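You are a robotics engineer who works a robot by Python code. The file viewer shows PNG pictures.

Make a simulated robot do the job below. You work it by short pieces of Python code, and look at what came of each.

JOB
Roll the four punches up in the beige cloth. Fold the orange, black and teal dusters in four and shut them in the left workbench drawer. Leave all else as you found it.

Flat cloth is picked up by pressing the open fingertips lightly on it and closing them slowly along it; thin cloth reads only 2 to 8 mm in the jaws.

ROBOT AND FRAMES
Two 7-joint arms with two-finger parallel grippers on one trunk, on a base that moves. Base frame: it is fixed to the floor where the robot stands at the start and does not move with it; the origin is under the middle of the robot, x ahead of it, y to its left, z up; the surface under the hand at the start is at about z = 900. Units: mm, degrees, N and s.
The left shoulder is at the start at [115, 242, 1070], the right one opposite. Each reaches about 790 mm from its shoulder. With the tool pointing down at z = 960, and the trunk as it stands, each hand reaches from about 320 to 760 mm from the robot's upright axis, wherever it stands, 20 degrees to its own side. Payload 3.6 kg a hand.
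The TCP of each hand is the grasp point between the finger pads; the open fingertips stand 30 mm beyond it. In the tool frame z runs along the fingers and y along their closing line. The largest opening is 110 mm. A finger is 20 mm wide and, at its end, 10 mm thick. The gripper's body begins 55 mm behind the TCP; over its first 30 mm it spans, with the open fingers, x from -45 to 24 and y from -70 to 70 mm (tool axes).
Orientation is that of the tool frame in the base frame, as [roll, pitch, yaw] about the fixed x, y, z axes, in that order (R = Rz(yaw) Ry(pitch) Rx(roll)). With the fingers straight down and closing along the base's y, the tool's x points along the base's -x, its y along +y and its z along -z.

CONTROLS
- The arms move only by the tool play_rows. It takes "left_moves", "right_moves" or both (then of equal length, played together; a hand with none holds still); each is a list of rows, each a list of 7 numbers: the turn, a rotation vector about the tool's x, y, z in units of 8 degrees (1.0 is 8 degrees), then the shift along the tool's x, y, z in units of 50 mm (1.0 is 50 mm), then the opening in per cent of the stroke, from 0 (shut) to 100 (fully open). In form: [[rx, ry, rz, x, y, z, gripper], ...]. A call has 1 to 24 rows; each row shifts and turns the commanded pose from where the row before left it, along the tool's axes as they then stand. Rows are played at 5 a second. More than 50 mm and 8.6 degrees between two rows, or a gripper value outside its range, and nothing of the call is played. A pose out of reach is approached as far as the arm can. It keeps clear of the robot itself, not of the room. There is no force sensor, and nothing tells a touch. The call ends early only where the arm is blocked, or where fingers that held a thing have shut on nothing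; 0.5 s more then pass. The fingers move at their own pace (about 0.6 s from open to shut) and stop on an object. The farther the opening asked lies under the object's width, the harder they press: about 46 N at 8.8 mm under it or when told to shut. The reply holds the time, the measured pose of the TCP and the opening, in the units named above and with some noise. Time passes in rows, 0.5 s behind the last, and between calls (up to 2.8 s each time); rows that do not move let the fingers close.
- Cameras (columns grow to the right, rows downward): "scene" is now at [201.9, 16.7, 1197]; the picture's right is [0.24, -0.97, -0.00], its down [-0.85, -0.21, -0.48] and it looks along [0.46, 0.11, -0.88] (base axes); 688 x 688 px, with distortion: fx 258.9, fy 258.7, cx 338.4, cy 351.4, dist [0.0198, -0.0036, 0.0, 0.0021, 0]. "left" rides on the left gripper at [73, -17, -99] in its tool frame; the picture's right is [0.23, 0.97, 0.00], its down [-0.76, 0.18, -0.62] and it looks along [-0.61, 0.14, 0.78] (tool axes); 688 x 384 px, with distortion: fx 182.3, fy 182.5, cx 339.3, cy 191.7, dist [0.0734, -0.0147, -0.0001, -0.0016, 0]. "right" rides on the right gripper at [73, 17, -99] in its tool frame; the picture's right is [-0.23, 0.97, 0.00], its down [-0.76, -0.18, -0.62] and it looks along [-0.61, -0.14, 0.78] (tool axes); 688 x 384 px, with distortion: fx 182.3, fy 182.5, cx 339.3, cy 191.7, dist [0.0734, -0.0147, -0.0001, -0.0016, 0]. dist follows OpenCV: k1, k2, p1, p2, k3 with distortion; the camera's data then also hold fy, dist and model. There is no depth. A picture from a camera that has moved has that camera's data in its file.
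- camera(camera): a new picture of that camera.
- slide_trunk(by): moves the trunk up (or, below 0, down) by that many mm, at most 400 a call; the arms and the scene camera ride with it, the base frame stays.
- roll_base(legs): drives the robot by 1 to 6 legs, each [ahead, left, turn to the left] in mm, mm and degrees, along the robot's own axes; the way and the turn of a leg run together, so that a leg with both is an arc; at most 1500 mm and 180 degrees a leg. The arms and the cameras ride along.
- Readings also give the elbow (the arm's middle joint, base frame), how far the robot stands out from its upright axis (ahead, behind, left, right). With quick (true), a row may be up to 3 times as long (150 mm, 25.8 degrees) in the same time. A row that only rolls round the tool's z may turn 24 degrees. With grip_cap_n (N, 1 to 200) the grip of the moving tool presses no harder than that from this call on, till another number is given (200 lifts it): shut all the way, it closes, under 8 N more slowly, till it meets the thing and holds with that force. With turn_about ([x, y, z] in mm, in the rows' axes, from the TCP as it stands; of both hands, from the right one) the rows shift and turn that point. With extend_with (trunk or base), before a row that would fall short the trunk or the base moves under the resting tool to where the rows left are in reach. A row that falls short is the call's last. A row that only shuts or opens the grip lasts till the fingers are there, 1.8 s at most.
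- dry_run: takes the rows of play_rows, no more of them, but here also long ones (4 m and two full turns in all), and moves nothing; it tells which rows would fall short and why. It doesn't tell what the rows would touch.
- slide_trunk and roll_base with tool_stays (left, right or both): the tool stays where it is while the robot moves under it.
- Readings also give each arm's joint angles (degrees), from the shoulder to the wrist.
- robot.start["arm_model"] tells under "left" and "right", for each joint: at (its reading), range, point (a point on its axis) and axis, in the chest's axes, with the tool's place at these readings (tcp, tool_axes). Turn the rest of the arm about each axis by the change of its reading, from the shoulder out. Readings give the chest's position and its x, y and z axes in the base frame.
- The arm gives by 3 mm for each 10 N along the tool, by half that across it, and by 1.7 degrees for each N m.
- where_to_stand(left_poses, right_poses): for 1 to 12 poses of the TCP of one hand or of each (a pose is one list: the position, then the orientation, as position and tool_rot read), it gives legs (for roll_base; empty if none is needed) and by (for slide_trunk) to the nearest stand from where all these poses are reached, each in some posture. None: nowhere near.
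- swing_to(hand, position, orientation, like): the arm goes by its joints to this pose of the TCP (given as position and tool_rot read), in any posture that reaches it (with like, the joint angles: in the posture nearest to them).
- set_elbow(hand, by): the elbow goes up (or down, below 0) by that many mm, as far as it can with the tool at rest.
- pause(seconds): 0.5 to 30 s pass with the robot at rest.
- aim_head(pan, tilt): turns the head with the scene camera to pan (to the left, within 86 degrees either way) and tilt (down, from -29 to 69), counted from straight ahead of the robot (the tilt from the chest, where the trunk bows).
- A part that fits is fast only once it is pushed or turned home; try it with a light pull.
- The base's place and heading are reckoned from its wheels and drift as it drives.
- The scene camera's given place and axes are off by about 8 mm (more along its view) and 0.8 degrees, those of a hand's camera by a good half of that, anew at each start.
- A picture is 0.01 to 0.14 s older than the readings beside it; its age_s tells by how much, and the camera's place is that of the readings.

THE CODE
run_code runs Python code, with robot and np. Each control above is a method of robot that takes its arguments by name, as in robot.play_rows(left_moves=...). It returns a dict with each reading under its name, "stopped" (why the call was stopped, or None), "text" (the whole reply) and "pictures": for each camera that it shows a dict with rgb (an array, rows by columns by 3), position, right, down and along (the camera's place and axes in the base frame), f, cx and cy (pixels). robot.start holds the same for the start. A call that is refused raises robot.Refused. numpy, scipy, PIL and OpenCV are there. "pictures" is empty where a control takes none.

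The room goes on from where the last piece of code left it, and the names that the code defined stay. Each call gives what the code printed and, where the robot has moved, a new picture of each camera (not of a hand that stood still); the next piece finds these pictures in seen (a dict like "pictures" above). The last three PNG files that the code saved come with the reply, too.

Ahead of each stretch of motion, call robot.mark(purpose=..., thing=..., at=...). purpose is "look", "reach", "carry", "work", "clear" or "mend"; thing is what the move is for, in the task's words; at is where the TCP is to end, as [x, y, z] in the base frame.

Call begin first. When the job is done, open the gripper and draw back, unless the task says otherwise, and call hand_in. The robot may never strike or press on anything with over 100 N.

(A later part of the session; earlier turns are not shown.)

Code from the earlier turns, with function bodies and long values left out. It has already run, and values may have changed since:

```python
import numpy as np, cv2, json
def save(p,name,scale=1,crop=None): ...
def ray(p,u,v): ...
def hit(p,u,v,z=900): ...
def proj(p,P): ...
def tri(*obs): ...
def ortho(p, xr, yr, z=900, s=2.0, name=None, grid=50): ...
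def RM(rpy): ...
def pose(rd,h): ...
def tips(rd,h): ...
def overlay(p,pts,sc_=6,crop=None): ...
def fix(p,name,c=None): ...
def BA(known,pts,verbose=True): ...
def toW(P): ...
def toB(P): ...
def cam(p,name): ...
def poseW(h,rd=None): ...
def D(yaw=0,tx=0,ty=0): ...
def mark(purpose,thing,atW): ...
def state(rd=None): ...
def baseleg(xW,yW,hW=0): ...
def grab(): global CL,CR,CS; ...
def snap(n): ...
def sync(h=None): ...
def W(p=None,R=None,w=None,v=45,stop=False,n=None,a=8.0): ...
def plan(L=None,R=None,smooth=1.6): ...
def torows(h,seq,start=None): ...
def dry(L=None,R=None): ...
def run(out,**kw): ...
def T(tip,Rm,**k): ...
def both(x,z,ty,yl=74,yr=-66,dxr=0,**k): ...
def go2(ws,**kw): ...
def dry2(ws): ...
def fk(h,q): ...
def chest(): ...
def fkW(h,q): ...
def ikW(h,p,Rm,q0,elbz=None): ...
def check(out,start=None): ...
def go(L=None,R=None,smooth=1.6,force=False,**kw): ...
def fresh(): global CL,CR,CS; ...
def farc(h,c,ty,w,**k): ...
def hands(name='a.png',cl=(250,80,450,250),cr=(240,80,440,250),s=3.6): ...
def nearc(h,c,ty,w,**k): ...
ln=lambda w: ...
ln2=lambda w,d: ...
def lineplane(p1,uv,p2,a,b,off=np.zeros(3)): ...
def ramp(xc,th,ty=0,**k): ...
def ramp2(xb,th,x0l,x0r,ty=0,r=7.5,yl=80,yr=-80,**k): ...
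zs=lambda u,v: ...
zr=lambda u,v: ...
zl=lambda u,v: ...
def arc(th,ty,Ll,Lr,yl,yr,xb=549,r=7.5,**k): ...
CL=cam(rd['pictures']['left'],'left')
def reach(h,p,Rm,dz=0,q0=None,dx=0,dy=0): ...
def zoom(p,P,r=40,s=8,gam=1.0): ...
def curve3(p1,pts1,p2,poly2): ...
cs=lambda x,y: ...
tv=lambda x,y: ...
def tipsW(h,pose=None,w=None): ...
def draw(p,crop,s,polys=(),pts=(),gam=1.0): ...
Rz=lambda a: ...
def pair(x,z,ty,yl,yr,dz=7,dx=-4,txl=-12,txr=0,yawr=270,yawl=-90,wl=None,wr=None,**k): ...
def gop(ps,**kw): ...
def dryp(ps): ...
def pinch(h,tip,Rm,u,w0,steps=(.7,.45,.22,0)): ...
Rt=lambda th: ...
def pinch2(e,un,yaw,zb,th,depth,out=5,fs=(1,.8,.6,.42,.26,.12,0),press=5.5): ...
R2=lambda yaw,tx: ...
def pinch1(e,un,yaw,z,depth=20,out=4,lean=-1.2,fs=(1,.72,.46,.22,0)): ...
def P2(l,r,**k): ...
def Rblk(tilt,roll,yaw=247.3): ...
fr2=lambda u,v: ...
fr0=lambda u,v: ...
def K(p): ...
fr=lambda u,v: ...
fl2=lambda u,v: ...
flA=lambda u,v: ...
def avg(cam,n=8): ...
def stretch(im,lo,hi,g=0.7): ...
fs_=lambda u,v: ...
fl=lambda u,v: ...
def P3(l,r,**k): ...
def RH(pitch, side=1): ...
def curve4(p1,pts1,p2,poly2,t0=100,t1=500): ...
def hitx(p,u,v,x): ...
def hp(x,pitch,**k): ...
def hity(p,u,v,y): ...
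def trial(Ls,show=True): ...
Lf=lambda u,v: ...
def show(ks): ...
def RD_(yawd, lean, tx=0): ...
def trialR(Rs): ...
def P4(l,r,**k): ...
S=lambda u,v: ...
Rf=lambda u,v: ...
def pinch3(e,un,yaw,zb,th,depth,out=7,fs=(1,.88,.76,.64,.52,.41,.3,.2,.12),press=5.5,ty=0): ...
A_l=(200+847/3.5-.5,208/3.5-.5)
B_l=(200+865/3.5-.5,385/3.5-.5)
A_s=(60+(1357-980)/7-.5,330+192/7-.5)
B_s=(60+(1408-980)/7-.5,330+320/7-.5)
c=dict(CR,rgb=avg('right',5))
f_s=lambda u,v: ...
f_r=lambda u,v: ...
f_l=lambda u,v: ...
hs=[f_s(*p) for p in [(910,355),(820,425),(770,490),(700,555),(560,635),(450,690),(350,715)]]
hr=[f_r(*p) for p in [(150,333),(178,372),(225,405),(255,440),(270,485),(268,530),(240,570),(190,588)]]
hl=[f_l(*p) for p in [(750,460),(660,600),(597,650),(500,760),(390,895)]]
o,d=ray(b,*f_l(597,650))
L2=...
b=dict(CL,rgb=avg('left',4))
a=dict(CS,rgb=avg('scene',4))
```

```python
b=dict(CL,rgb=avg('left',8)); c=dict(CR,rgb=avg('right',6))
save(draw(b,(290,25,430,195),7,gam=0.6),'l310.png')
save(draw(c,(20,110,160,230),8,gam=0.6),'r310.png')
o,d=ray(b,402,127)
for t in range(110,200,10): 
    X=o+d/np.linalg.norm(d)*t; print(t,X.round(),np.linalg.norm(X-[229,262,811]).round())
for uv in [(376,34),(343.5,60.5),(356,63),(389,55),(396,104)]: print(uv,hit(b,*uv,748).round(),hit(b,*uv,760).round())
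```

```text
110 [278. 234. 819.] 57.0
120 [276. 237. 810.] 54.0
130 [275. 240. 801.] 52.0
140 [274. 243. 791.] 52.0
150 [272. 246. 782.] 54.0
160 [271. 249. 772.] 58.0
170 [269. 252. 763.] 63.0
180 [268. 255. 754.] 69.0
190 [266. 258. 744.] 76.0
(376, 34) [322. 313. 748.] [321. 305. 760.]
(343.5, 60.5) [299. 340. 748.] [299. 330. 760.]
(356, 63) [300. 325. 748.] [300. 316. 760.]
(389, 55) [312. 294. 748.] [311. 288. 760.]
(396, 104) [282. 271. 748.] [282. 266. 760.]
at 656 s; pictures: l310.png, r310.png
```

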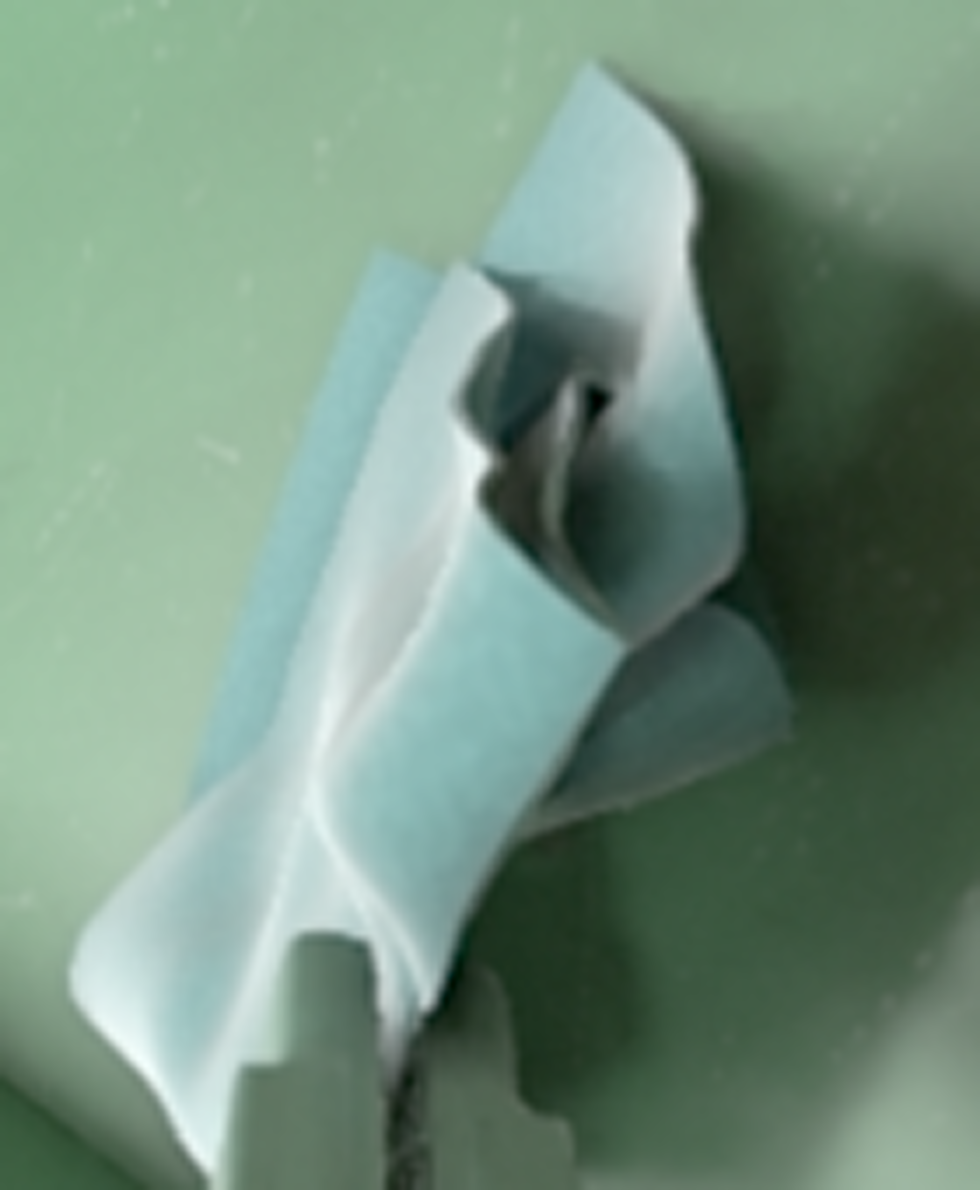

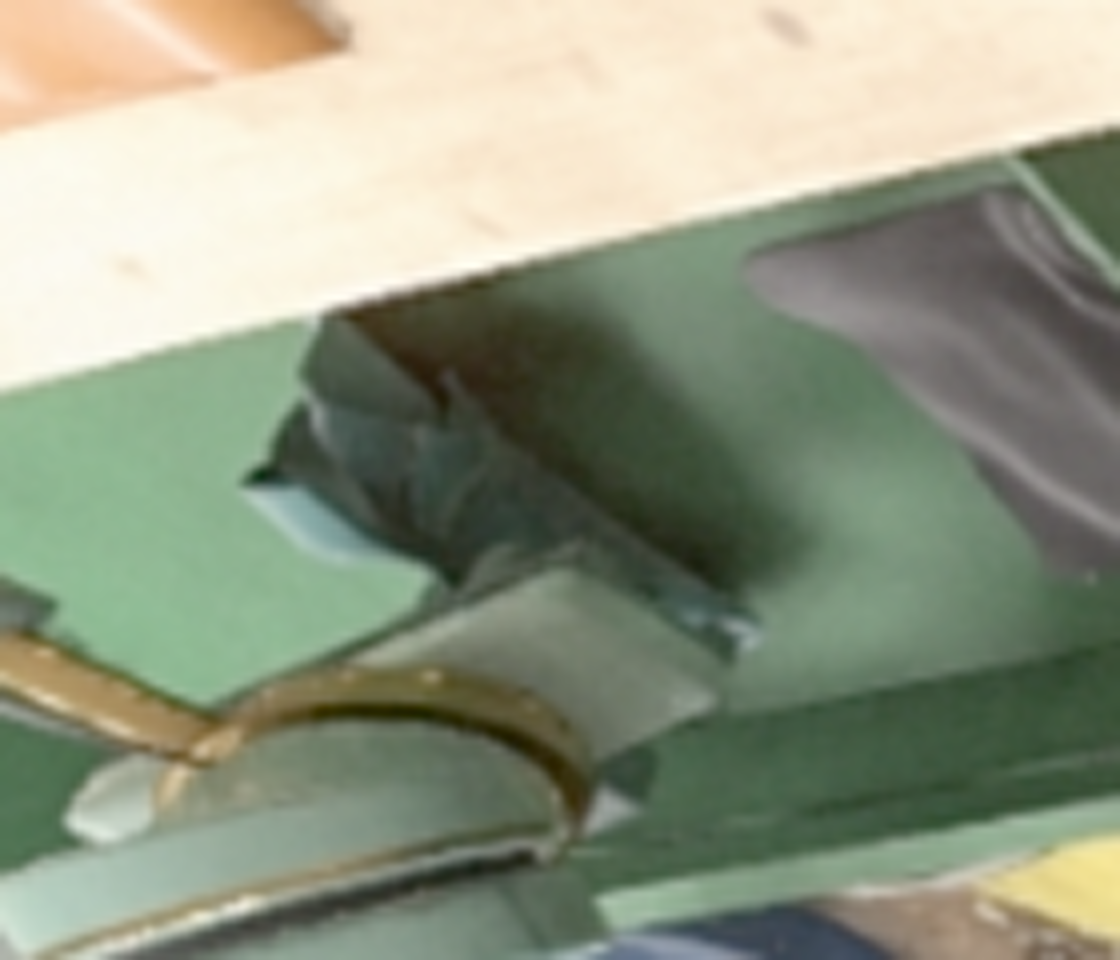

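```python
print(tri((b,402.5,130),(c,75.4,155.8)))
r=go(L=[T((228,240,797),D(-180,21,-6),v=14),T((228,216,785),D(-180,2,-6),v=12)])
fresh(); b=dict(CL,rgb=avg('left',5)); c=dict(CR,rgb=avg('right',5))
save(np.hstack([draw(b,(200,10,440,210),4.8,gam=0.6),draw(c,(30,110,150,230),8,gam=0.6)]),'l311.png')
```

```text
(array([279.6, 246.3, 775.5]), [10.2, 10.2])
left [224.9 214.4 815. ] err [ 0.  -0.5  0.2] rot 0.2 w 3.1 rows 5 q [41, 86, -79, 120, 69, -60, -116]
at 658 s; pictures: scene, left
```

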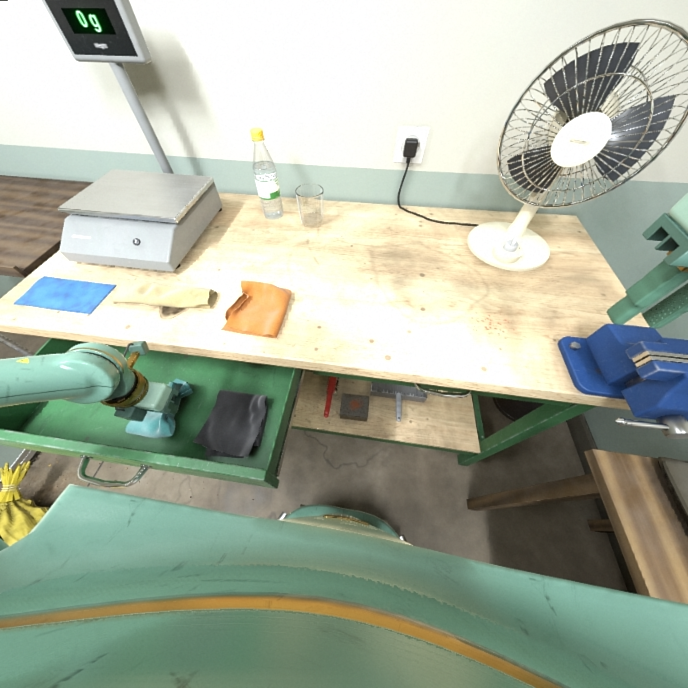

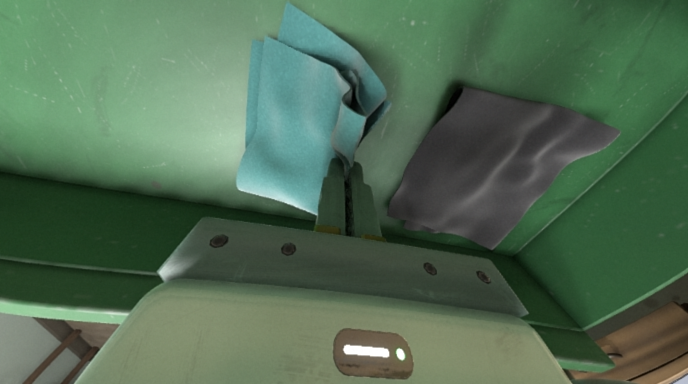

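```python
save(draw(b,(220,0,420,210),5.5,gam=0.7),'l312.png')
save(draw(dict(CS,rgb=avg('scene',5)),(110,360,220,450),10,gam=0.7),'s312.png')
save(draw(c,(30,110,150,230),8,gam=0.6),'r312.png')
for uv in [(288,2),(252,41),(265,38),(238,187),(391,103),(362,55)]: print(uv,hit(b,*uv,748).round(),hit(b,*uv,760).round())
```

```text
(288, 2) [320. 275. 748.] [318. 272. 760.]
(252, 41) [295. 299. 748.] [294. 294. 760.]
(265, 38) [298. 290. 748.] [298. 286. 760.]
(238, 187) [165. 320. 748.] [173. 313. 760.]
(391, 103) [280. 187. 748.] [281. 190. 760.]
(362, 55) [305. 220. 748.] [304. 221. 760.]
at 658 s; pictures: l312.png, s312.png, r312.png
```

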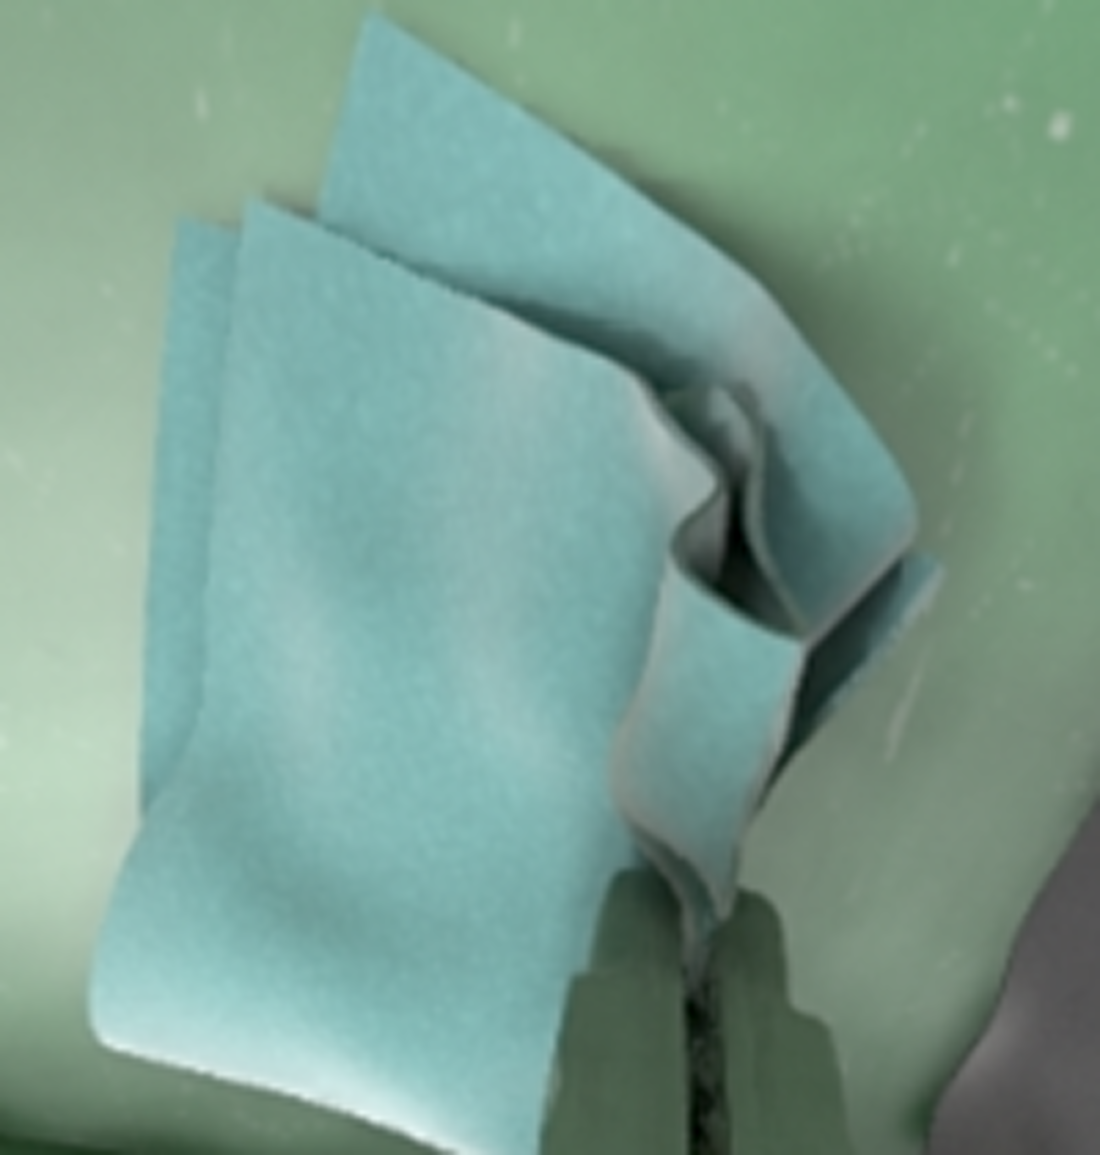

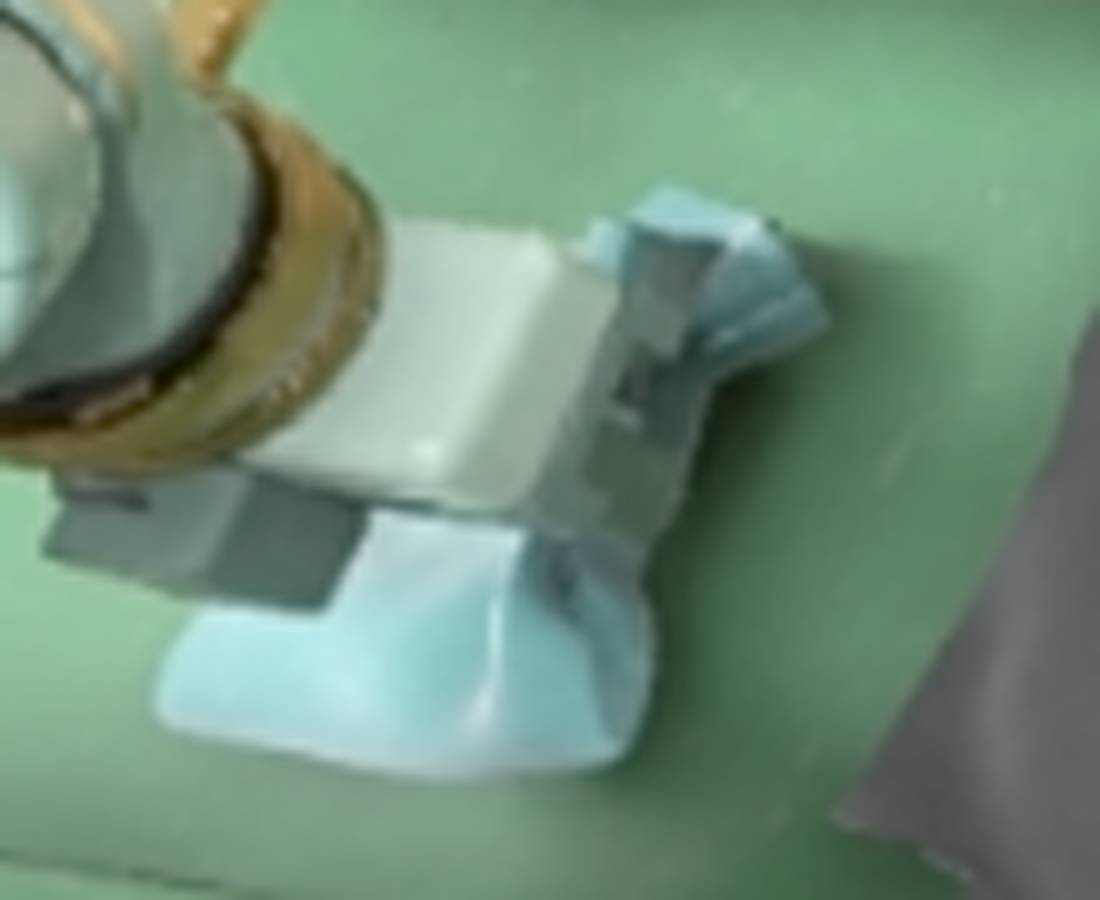

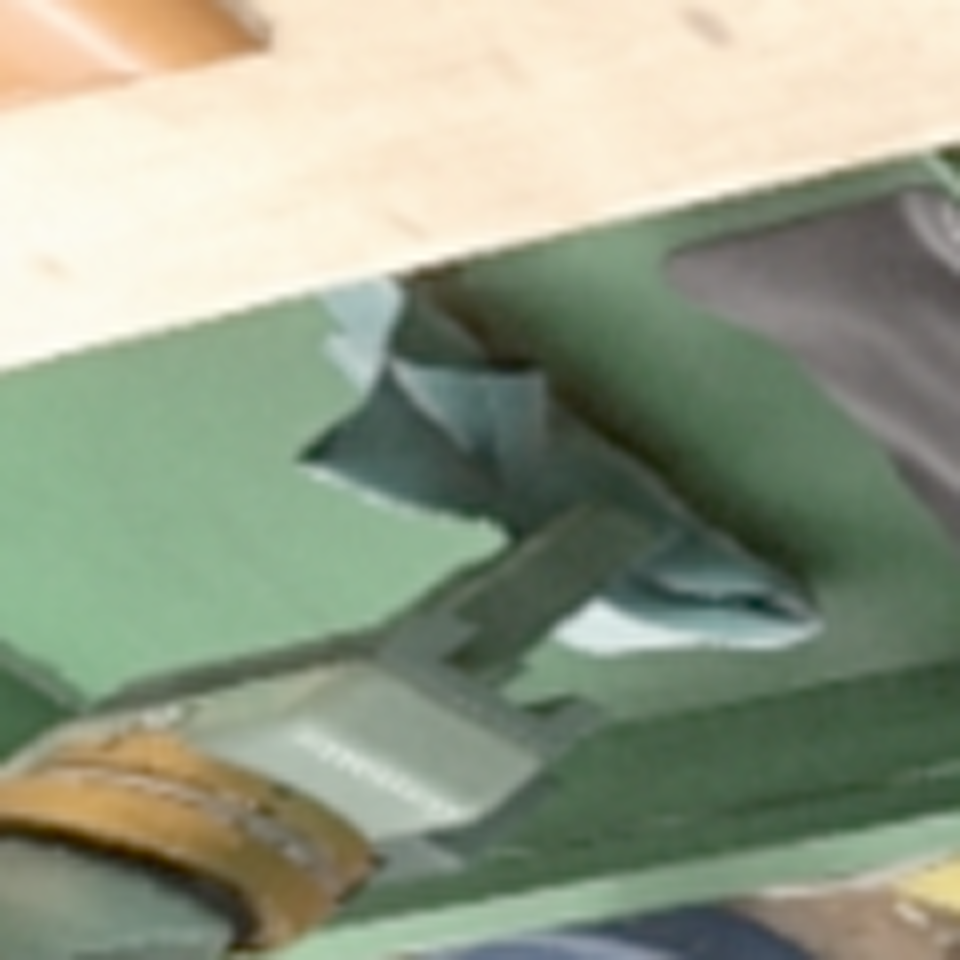

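```python
print([ (j['range']) for j in robot.start['arm_model']['left']['joints']] if 'joints' in robot.start['arm_model']['left'] else robot.start['arm_model']['left'].keys())
Rm=D(-192,0,-6); u=np.array([-np.sin(np.radians(12)),-np.cos(np.radians(12)),0]); p0=np.array([226,204,756.])
La=[T((227,208,772),D(-187,0,-6),v=8,a=4),T(p0,Rm,v=7,a=4)]
Lb=[T(p0+5*u,Rm,w=13,n=1),T(p0+11*u,Rm,w=25,n=1),T(p0+16*u+[0,0,1],Rm,w=37,n=1),T(p0+17*u+[0,0,10],Rm,w=44,n=1),T(p0+15*u+[0,0,35],Rm,w=44,n=1),T((226,205,840),D(-186,0,-5),w=44,v=30),T((238,215,885),D(-178,0,-4),v=30)]
print(trial(La+Lb,False))
```

```text
dict_keys(['at', 'range', 'point', 'axis', 'slides', 'tcp', 'tool_axes'])
13 True
True
at 658 s; pictures: scene
```

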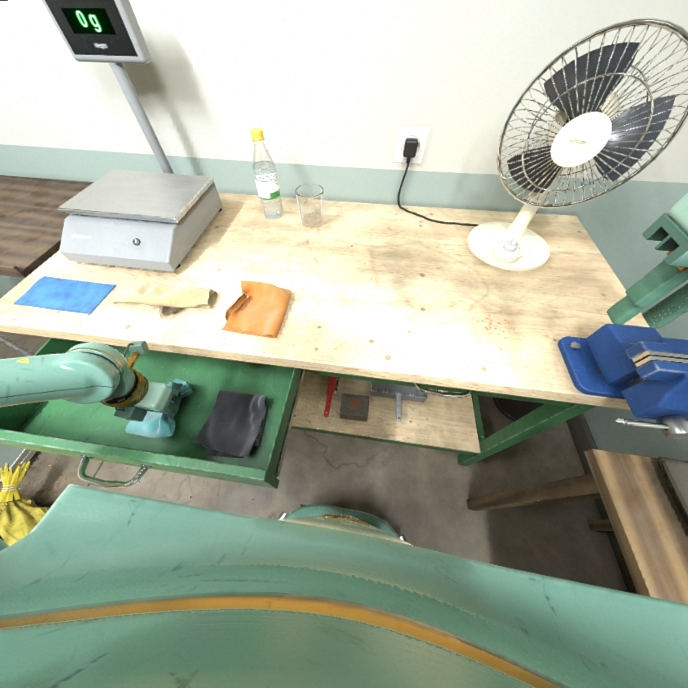

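```python
r=go(L=La)
fresh(); b=dict(CL,rgb=avg('left',5)); c=dict(CR,rgb=avg('right',5))
save(np.hstack([draw(b,(200,0,440,220),4.4,gam=0.7)[:960],draw(c,(30,110,150,230),8,gam=0.6)]),'l313.png')
```

```text
left [222.8 203.7 786.1] err [-0.1 -0.3  0.3] rot 0.4 w 3.1 rows 5 q [39, 82, -81, 116, 66, -55, -128]
at 659 s; pictures: scene, left
```

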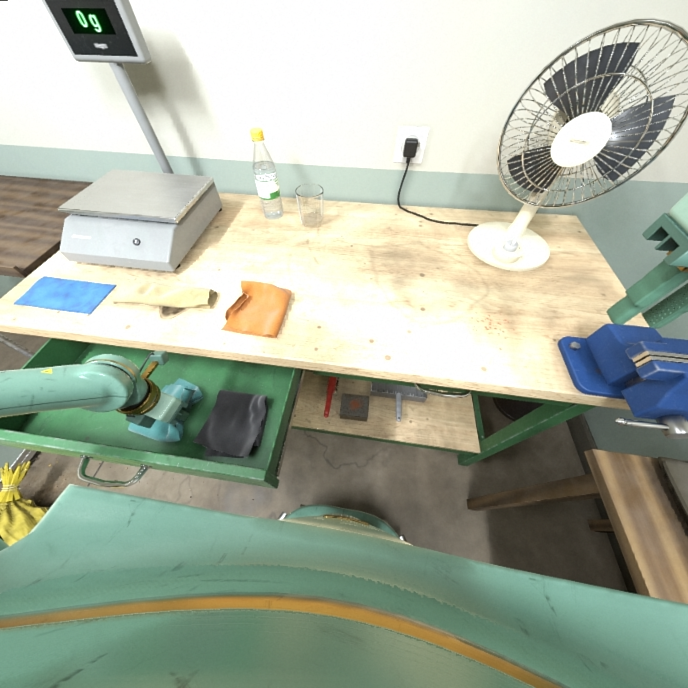

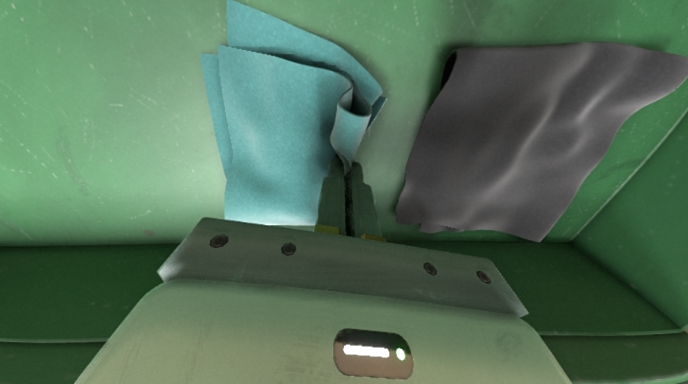

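```python
save(draw(b,(190,0,420,230),5,gam=0.7),'l314.png')
save(draw(c,(40,115,150,215),10,gam=0.55),'r314.png')
save(draw(dict(CS,rgb=avg('scene',5)),(115,365,225,455),10,gam=0.7),'s314.png')
```

```text
at 659 s; pictures: l314.png, r314.png, s314.png
```

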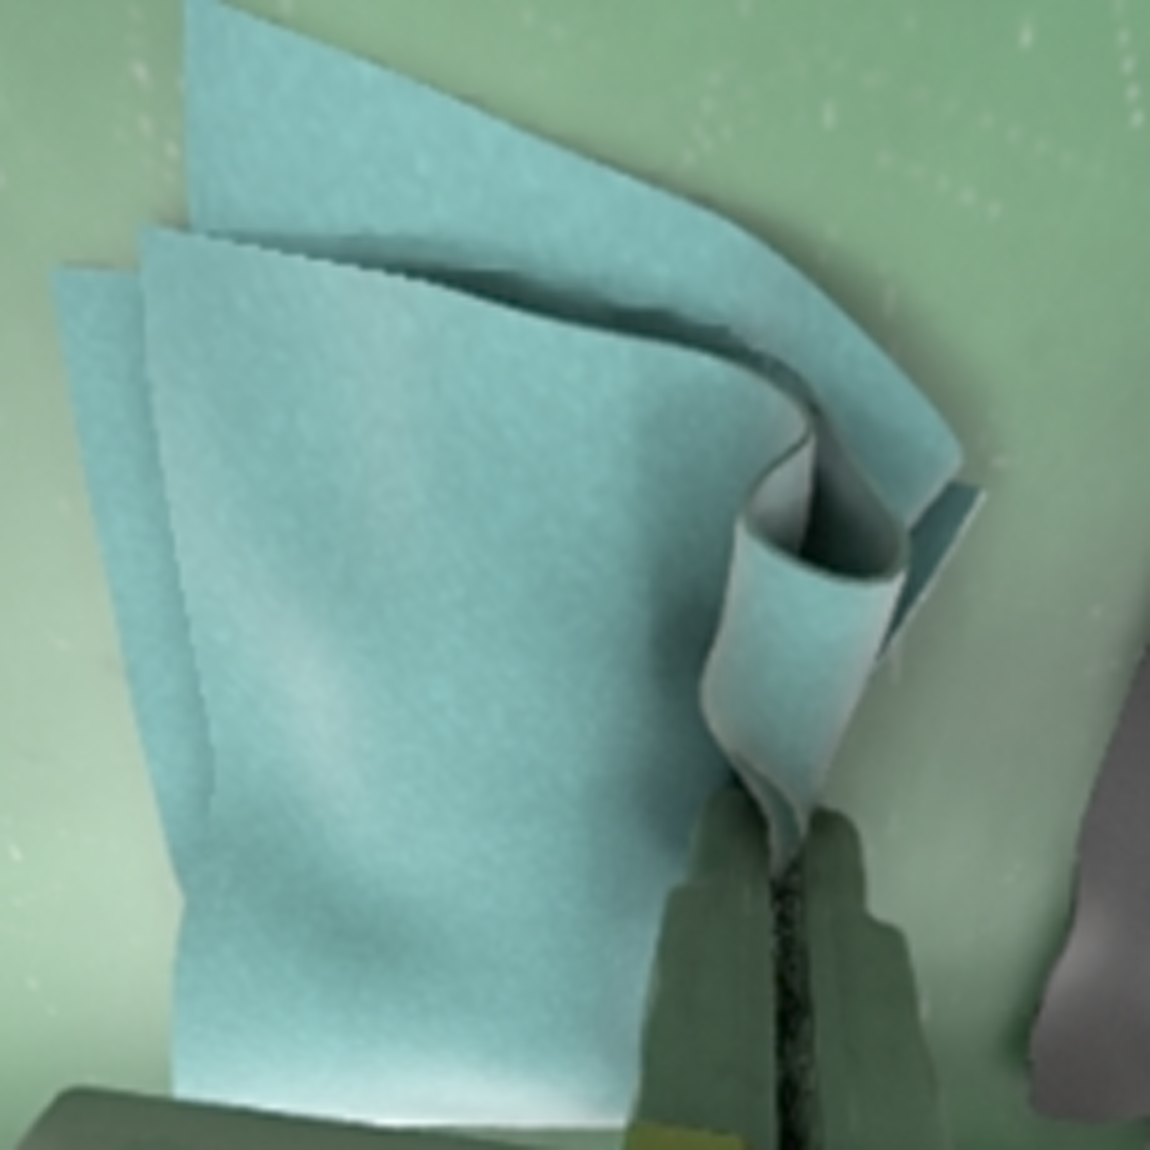

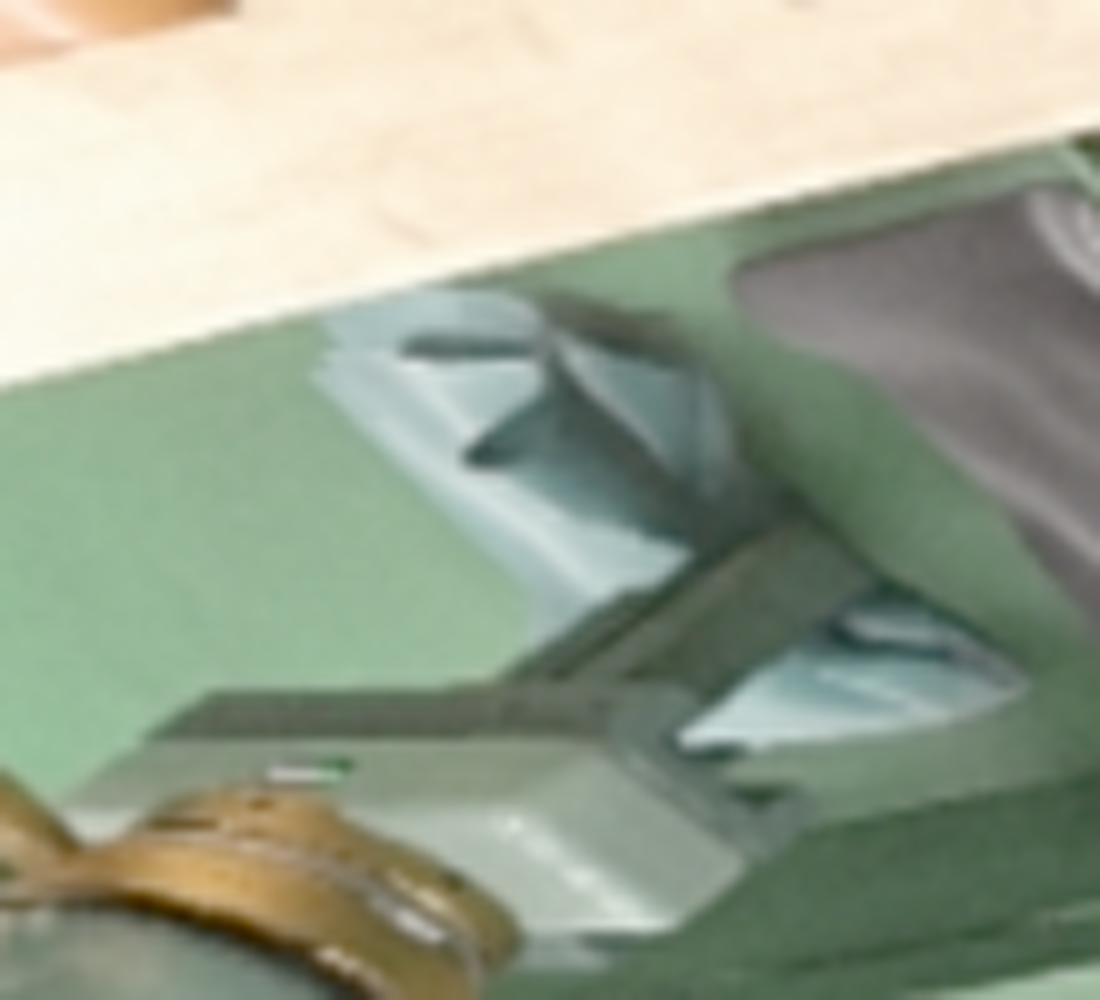

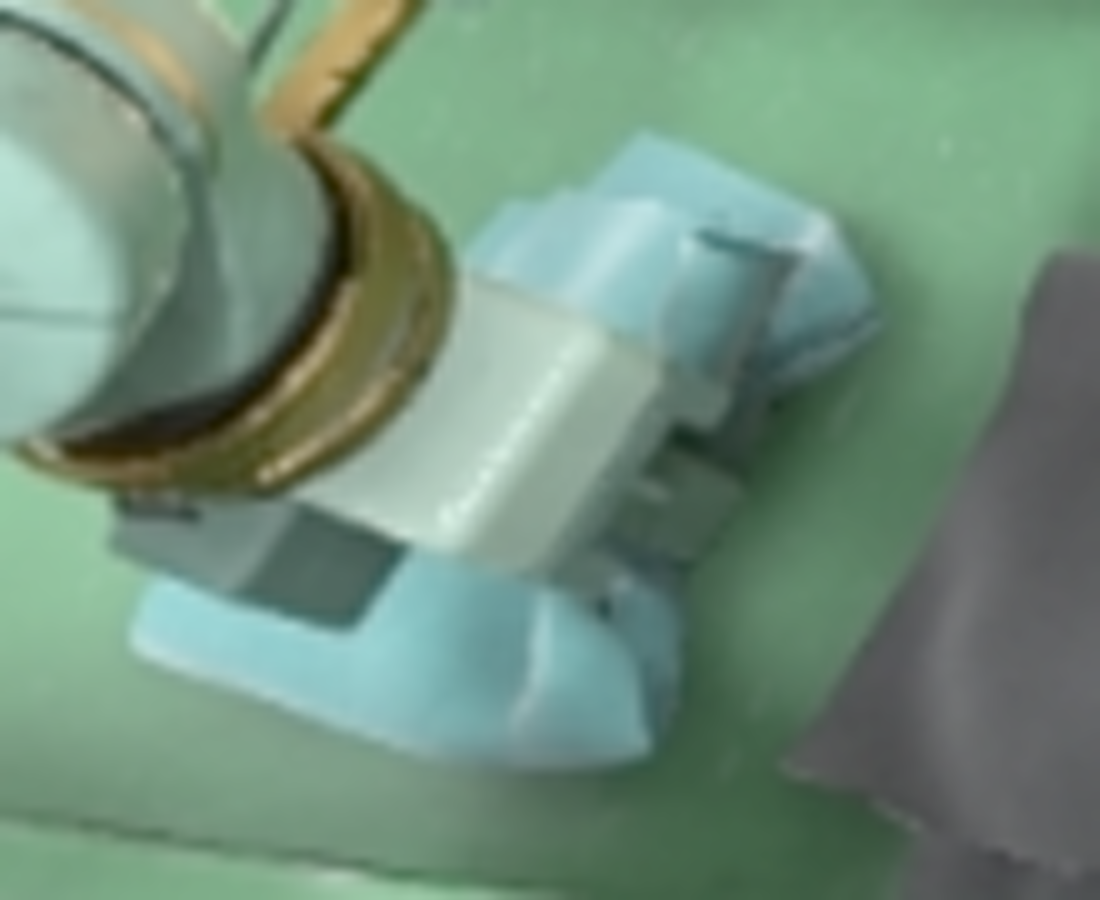

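```python
a=dict(CS,rgb=avg('scene',3))
fl=lambda u,v:(190+u/5-.5,v/5-.5); fr=lambda u,v:(40+u/10-.5,115+v/10-.5); fs=lambda u,v:(115+u/10-.5,365+v/10-.5)
print('low corner',tri((b,*fl(985,490)),(c,*fr(710,378))),tri((b,*fl(985,490)),(a,*fs(882,322))))
print('low crest',tri((b,*fl(962,465)),(c,*fr(550,330))),tri((b,*fl(905,530)),(c,*fr(550,330))),tri((b,*fl(962,465)),(a,*fs(875,300))))
print('up corner',tri((b,*fl(890,578)),(c,*fr(465,460))),tri((b,*fl(890,578)),(a,*fs(800,255))))
print('up bulge',tri((b,*fl(742,515)),(a,*fs(700,235))))
print('spine corner',tri((c,*fr(1028,685)),(a,*fs(650,750))))
print('hem corners',hit(b,*fl(190,-10),748).round(),hit(b,*fl(55,265),749).round(),hit(b,*fl(140,228),751).round())
```

```text
low corner (array([276.5, 176.2, 754. ]), [1.6, 1.6]) (array([280.6, 174.9, 753.5]), [2.8, 2.8])
low crest (array([289.8, 183.1, 768.2]), [7.8, 7.8]) (array([286. , 188.5, 765.4]), [11.0, 11.0]) (array([284.4, 178.3, 755.6]), [3.7, 3.7])
up corner (array([276.8, 194.1, 800. ]), [1.3, 1.3]) (array([279.5, 187.1, 783.1]), [8.3, 8.3])
up bulge (array([282.3, 205.8, 789.7]), [3.6, 3.6])
spine corner (array([174.2, 171.1, 765.5]), [1.2, 1.2])
hem corners [322. 268. 748.] [299. 291. 749.] [303. 279. 751.]
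at 659 s; pictures: none, as the robot has not moved
```

```python
mark('clear','teal duster',np.array([240,210,915]))
Rt=lambda t:Rz(-12)@D(-180,t,-6) if False else D(-192,t,-6)
Lb=[T(p0+4*u+[0,0,2],Rt(6),w=13,n=1),T(p0+12*u+[0,0,4],Rt(6),w=26,n=1),T(p0+22*u+[0,0,6],Rt(3),w=26,n=1),T(p0+32*u+[0,0,7],Rt(0),w=24,n=1),T(p0+38*u+[0,0,14],Rt(0),w=24,n=1),T(p0+38*u+[0,0,42],Rt(0),w=26,n=1),T((226,185,842),D(-186,0,-5),w=30,v=30),T((240,210,885),D(-176,0,-4),w=36,v=30)]
r=go(L=Lb)
fresh(); b=dict(CL,rgb=np.clip(avg('left',6),0,255).astype(np.uint8)); a=dict(CS,rgb=avg('scene',5))
ortho(b,(130,350),(90,360),752,4,'o315.png')
save(draw(a,(115,360,280,470),7,gam=0.65),'s315.png')
```

```text
left [238.  209.2 915.9] err [ 0.1 -0.8  1. ] rot 0.1 w 35.9 rows 10 q [48, 94, -69, 128, 93, -75, -116]
at 661 s; pictures: scene, left, o315.png, s315.png
```

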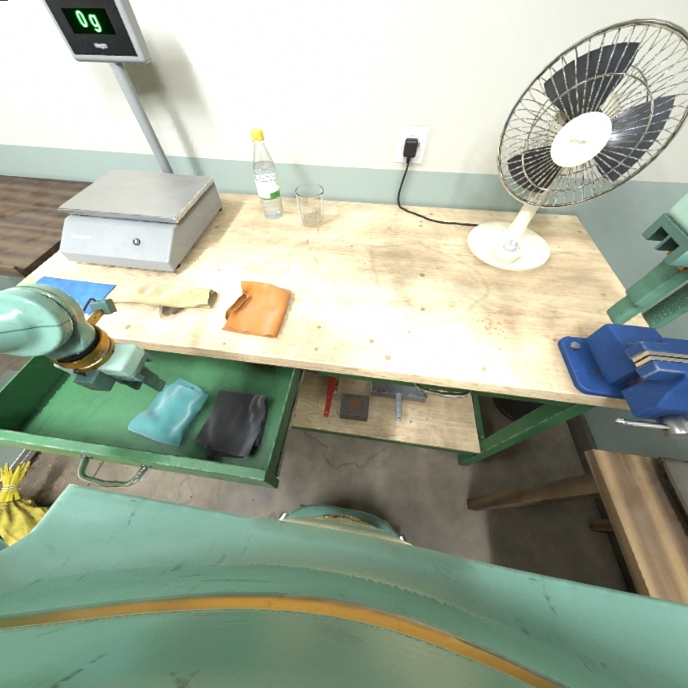

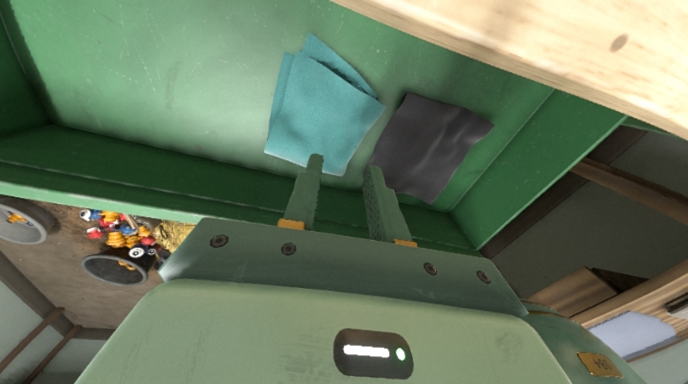

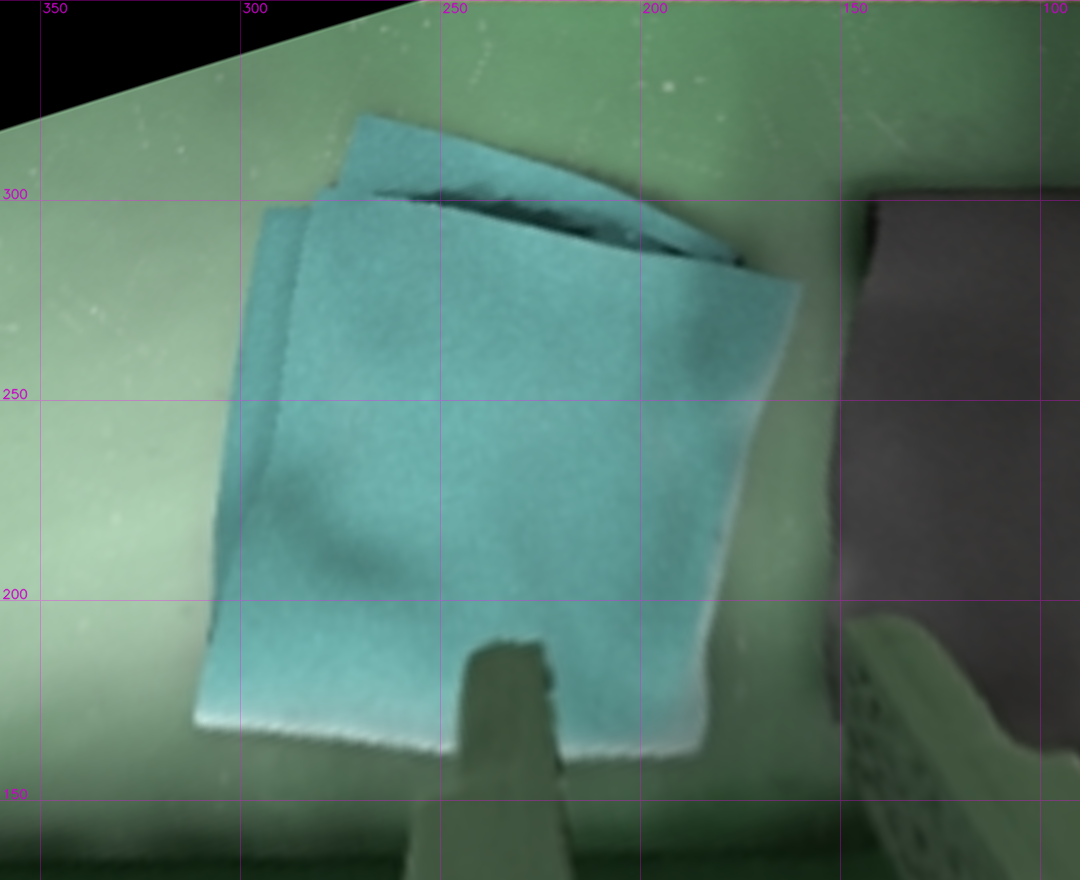

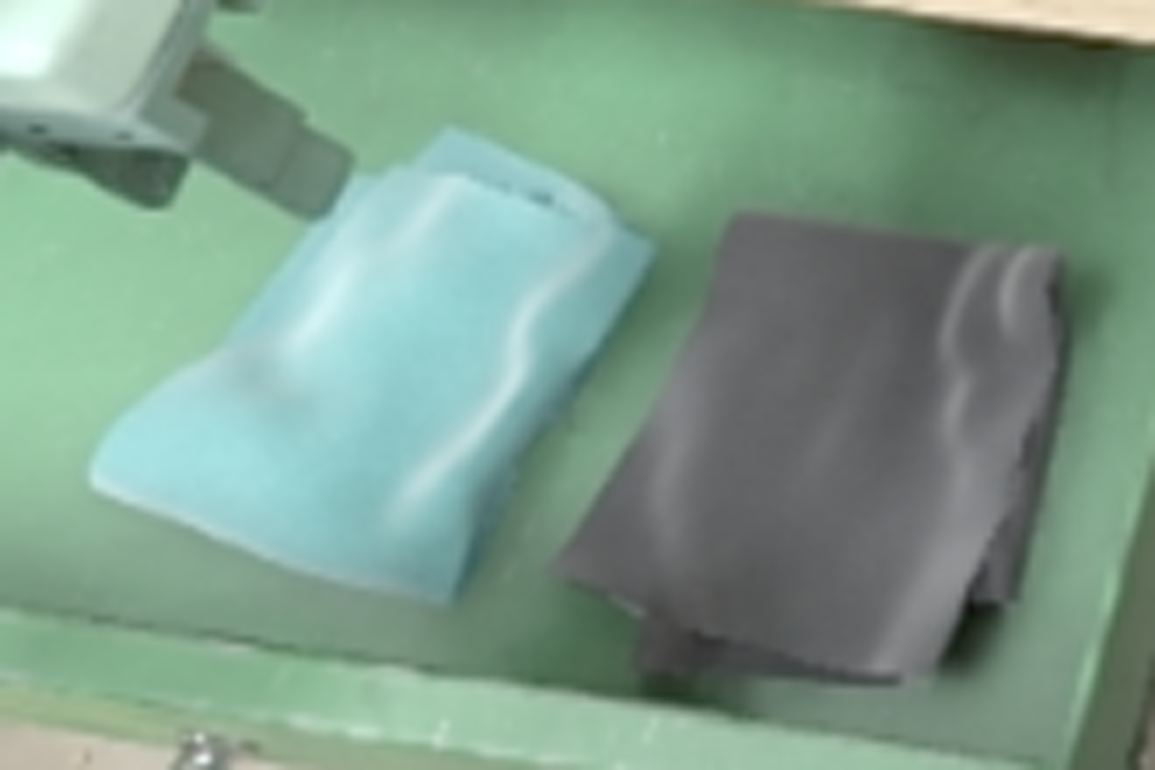

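```python
mark('reach','orange duster',np.array([516,52,924]))
Ls=[T((285,185,950),D(-156,0,-2),w=42,v=34),T((400,115,978),D(-120,0,0),w=48,v=40),T((495,62,965),D(-95,0,3),w=50,v=32),T((512,54,950),D(-90,0,3),w=50,v=16)]
r=go(L=Ls)
fresh(); b=dict(CL,rgb=np.clip(avg('left',5),0,255).astype(np.uint8)); c=dict(CR,rgb=avg('right',5)); a=dict(CS,rgb=avg('scene',5))
ortho(b,(365,580),(-40,160),904,4.5,'o316.png')
save(draw(b,(180,0,480,240),4),'l316.png')
```

```text
left [513.4  53.2 980.6] err [-0.2 -0.8  0.6] rot 0.2 w 48.8 rows 12 q [83, 33, -73, 65, 117, -117, -19]
at 664 s; pictures: scene, left, o316.png, l316.png
```

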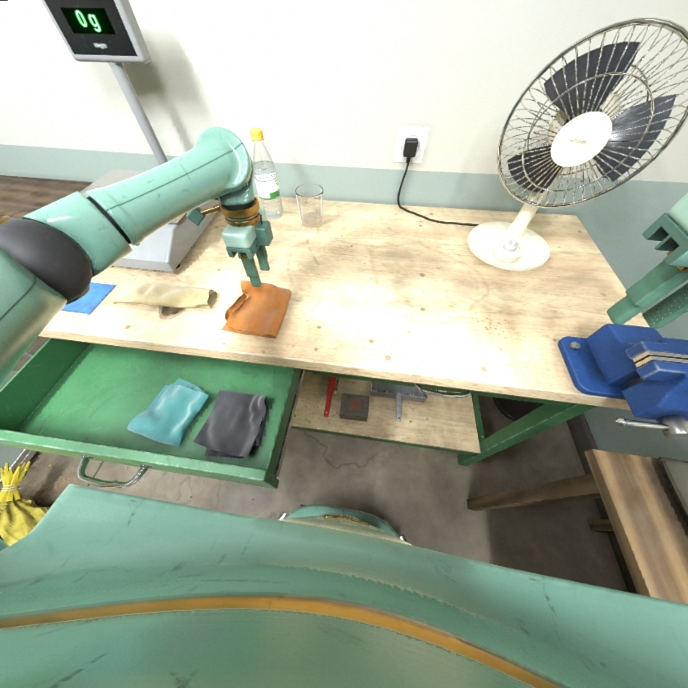

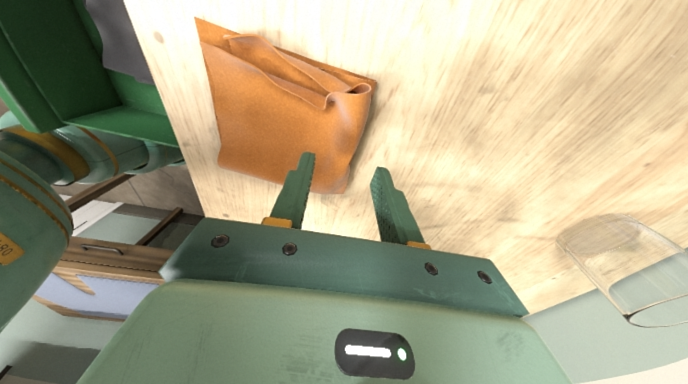

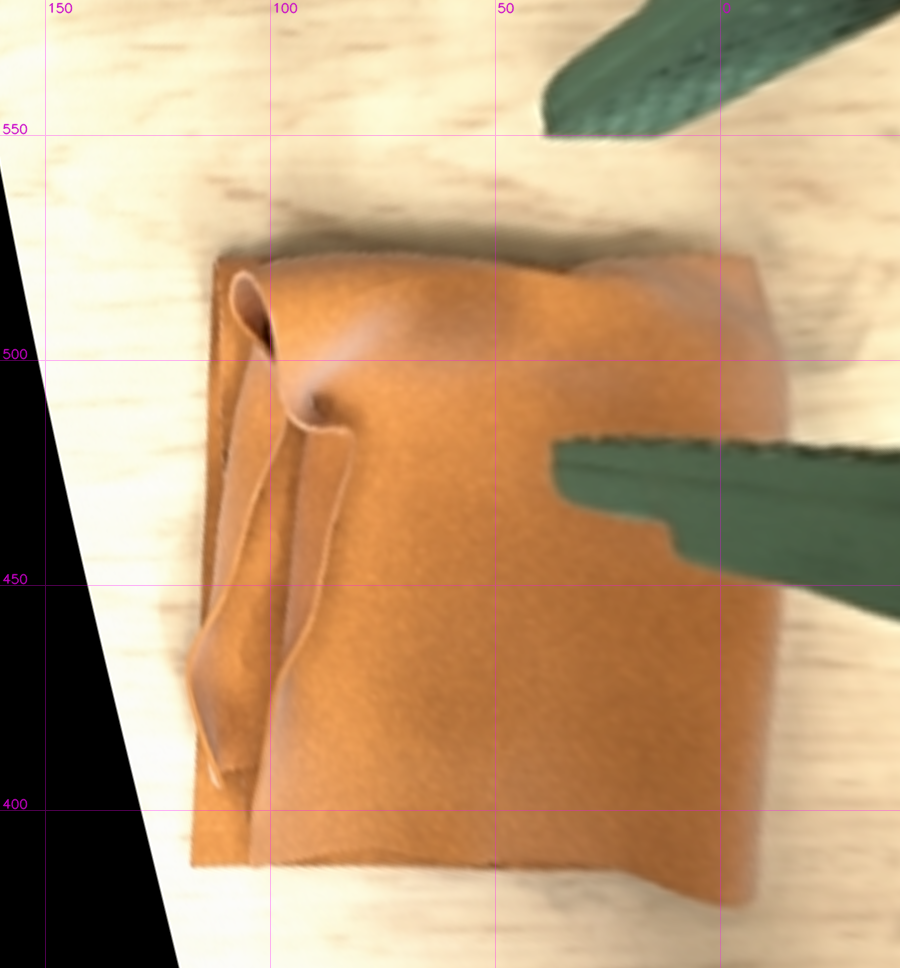

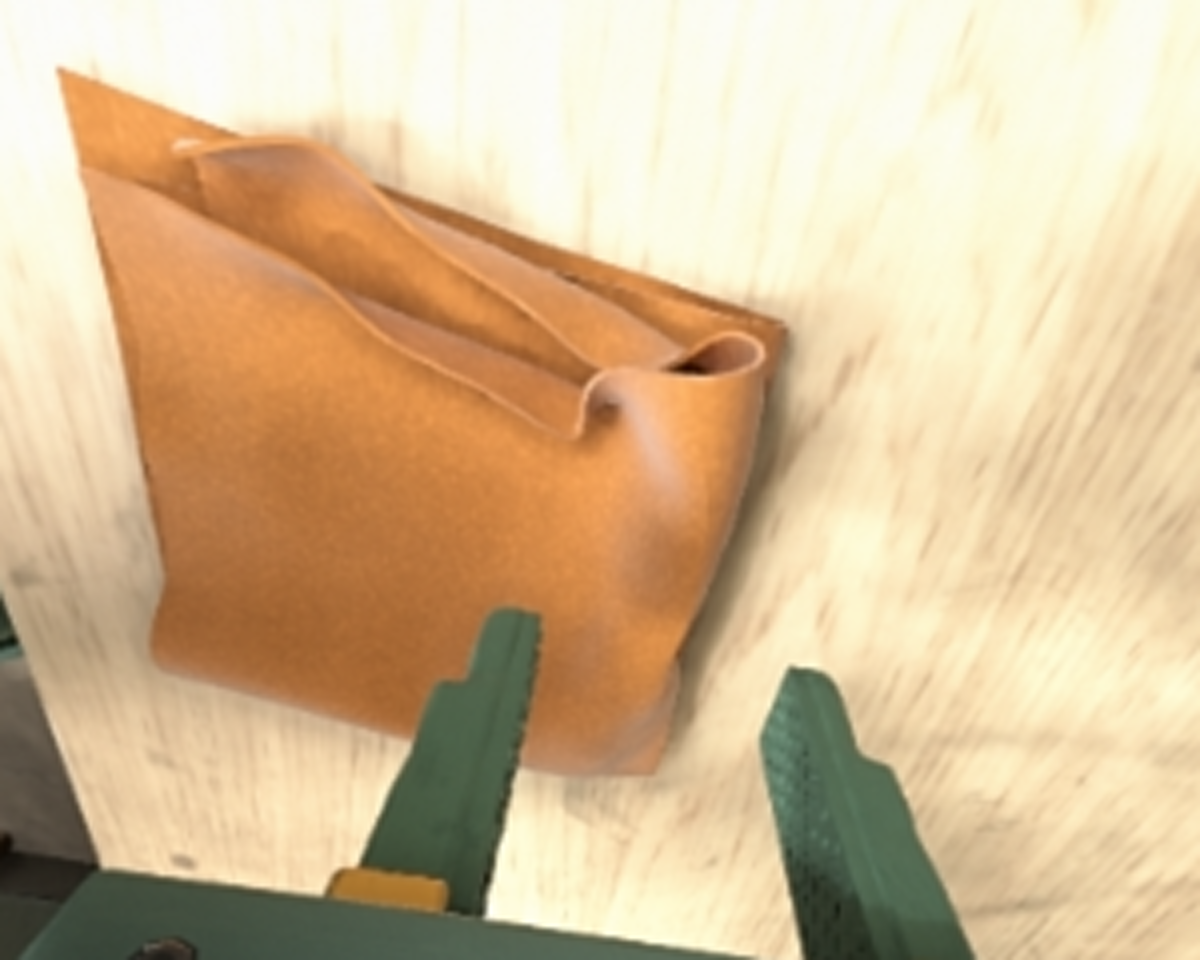

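```python
e=np.array([523,52,0]); un=np.array([-1,0.0,0])
ws=pinch3(e,un,-90,897.4,3.8,44,out=7); k0=ws[0]
mark('reach','orange duster',k0['p'])
try:
    r=go(L=[W(k0['p']+[1,0,26],k0['R'],w=k0['w'],v=22),W(k0['p'],k0['R'],w=k0['w'],v=9,stop=True)]+ws[1:],smooth=0,grip_cap_n=35)
except RuntimeError as ex: print(ex)
fresh(); save(np.hstack([draw(dict(CL,rgb=avg('left',4)),(210,0,450,240),4,gam=0.9),draw(CS,(200,240,310,360),8,gam=1)]),'l317.png')
```

```text
left [487.4  50.6 929.9] err [ 1.3 -1.4  6.8] rot 0.5 w 11.1 rows 16 q [77, 33, -74, 67, 116, -115, -20]
at 668 s; pictures: scene, left, l317.png
```

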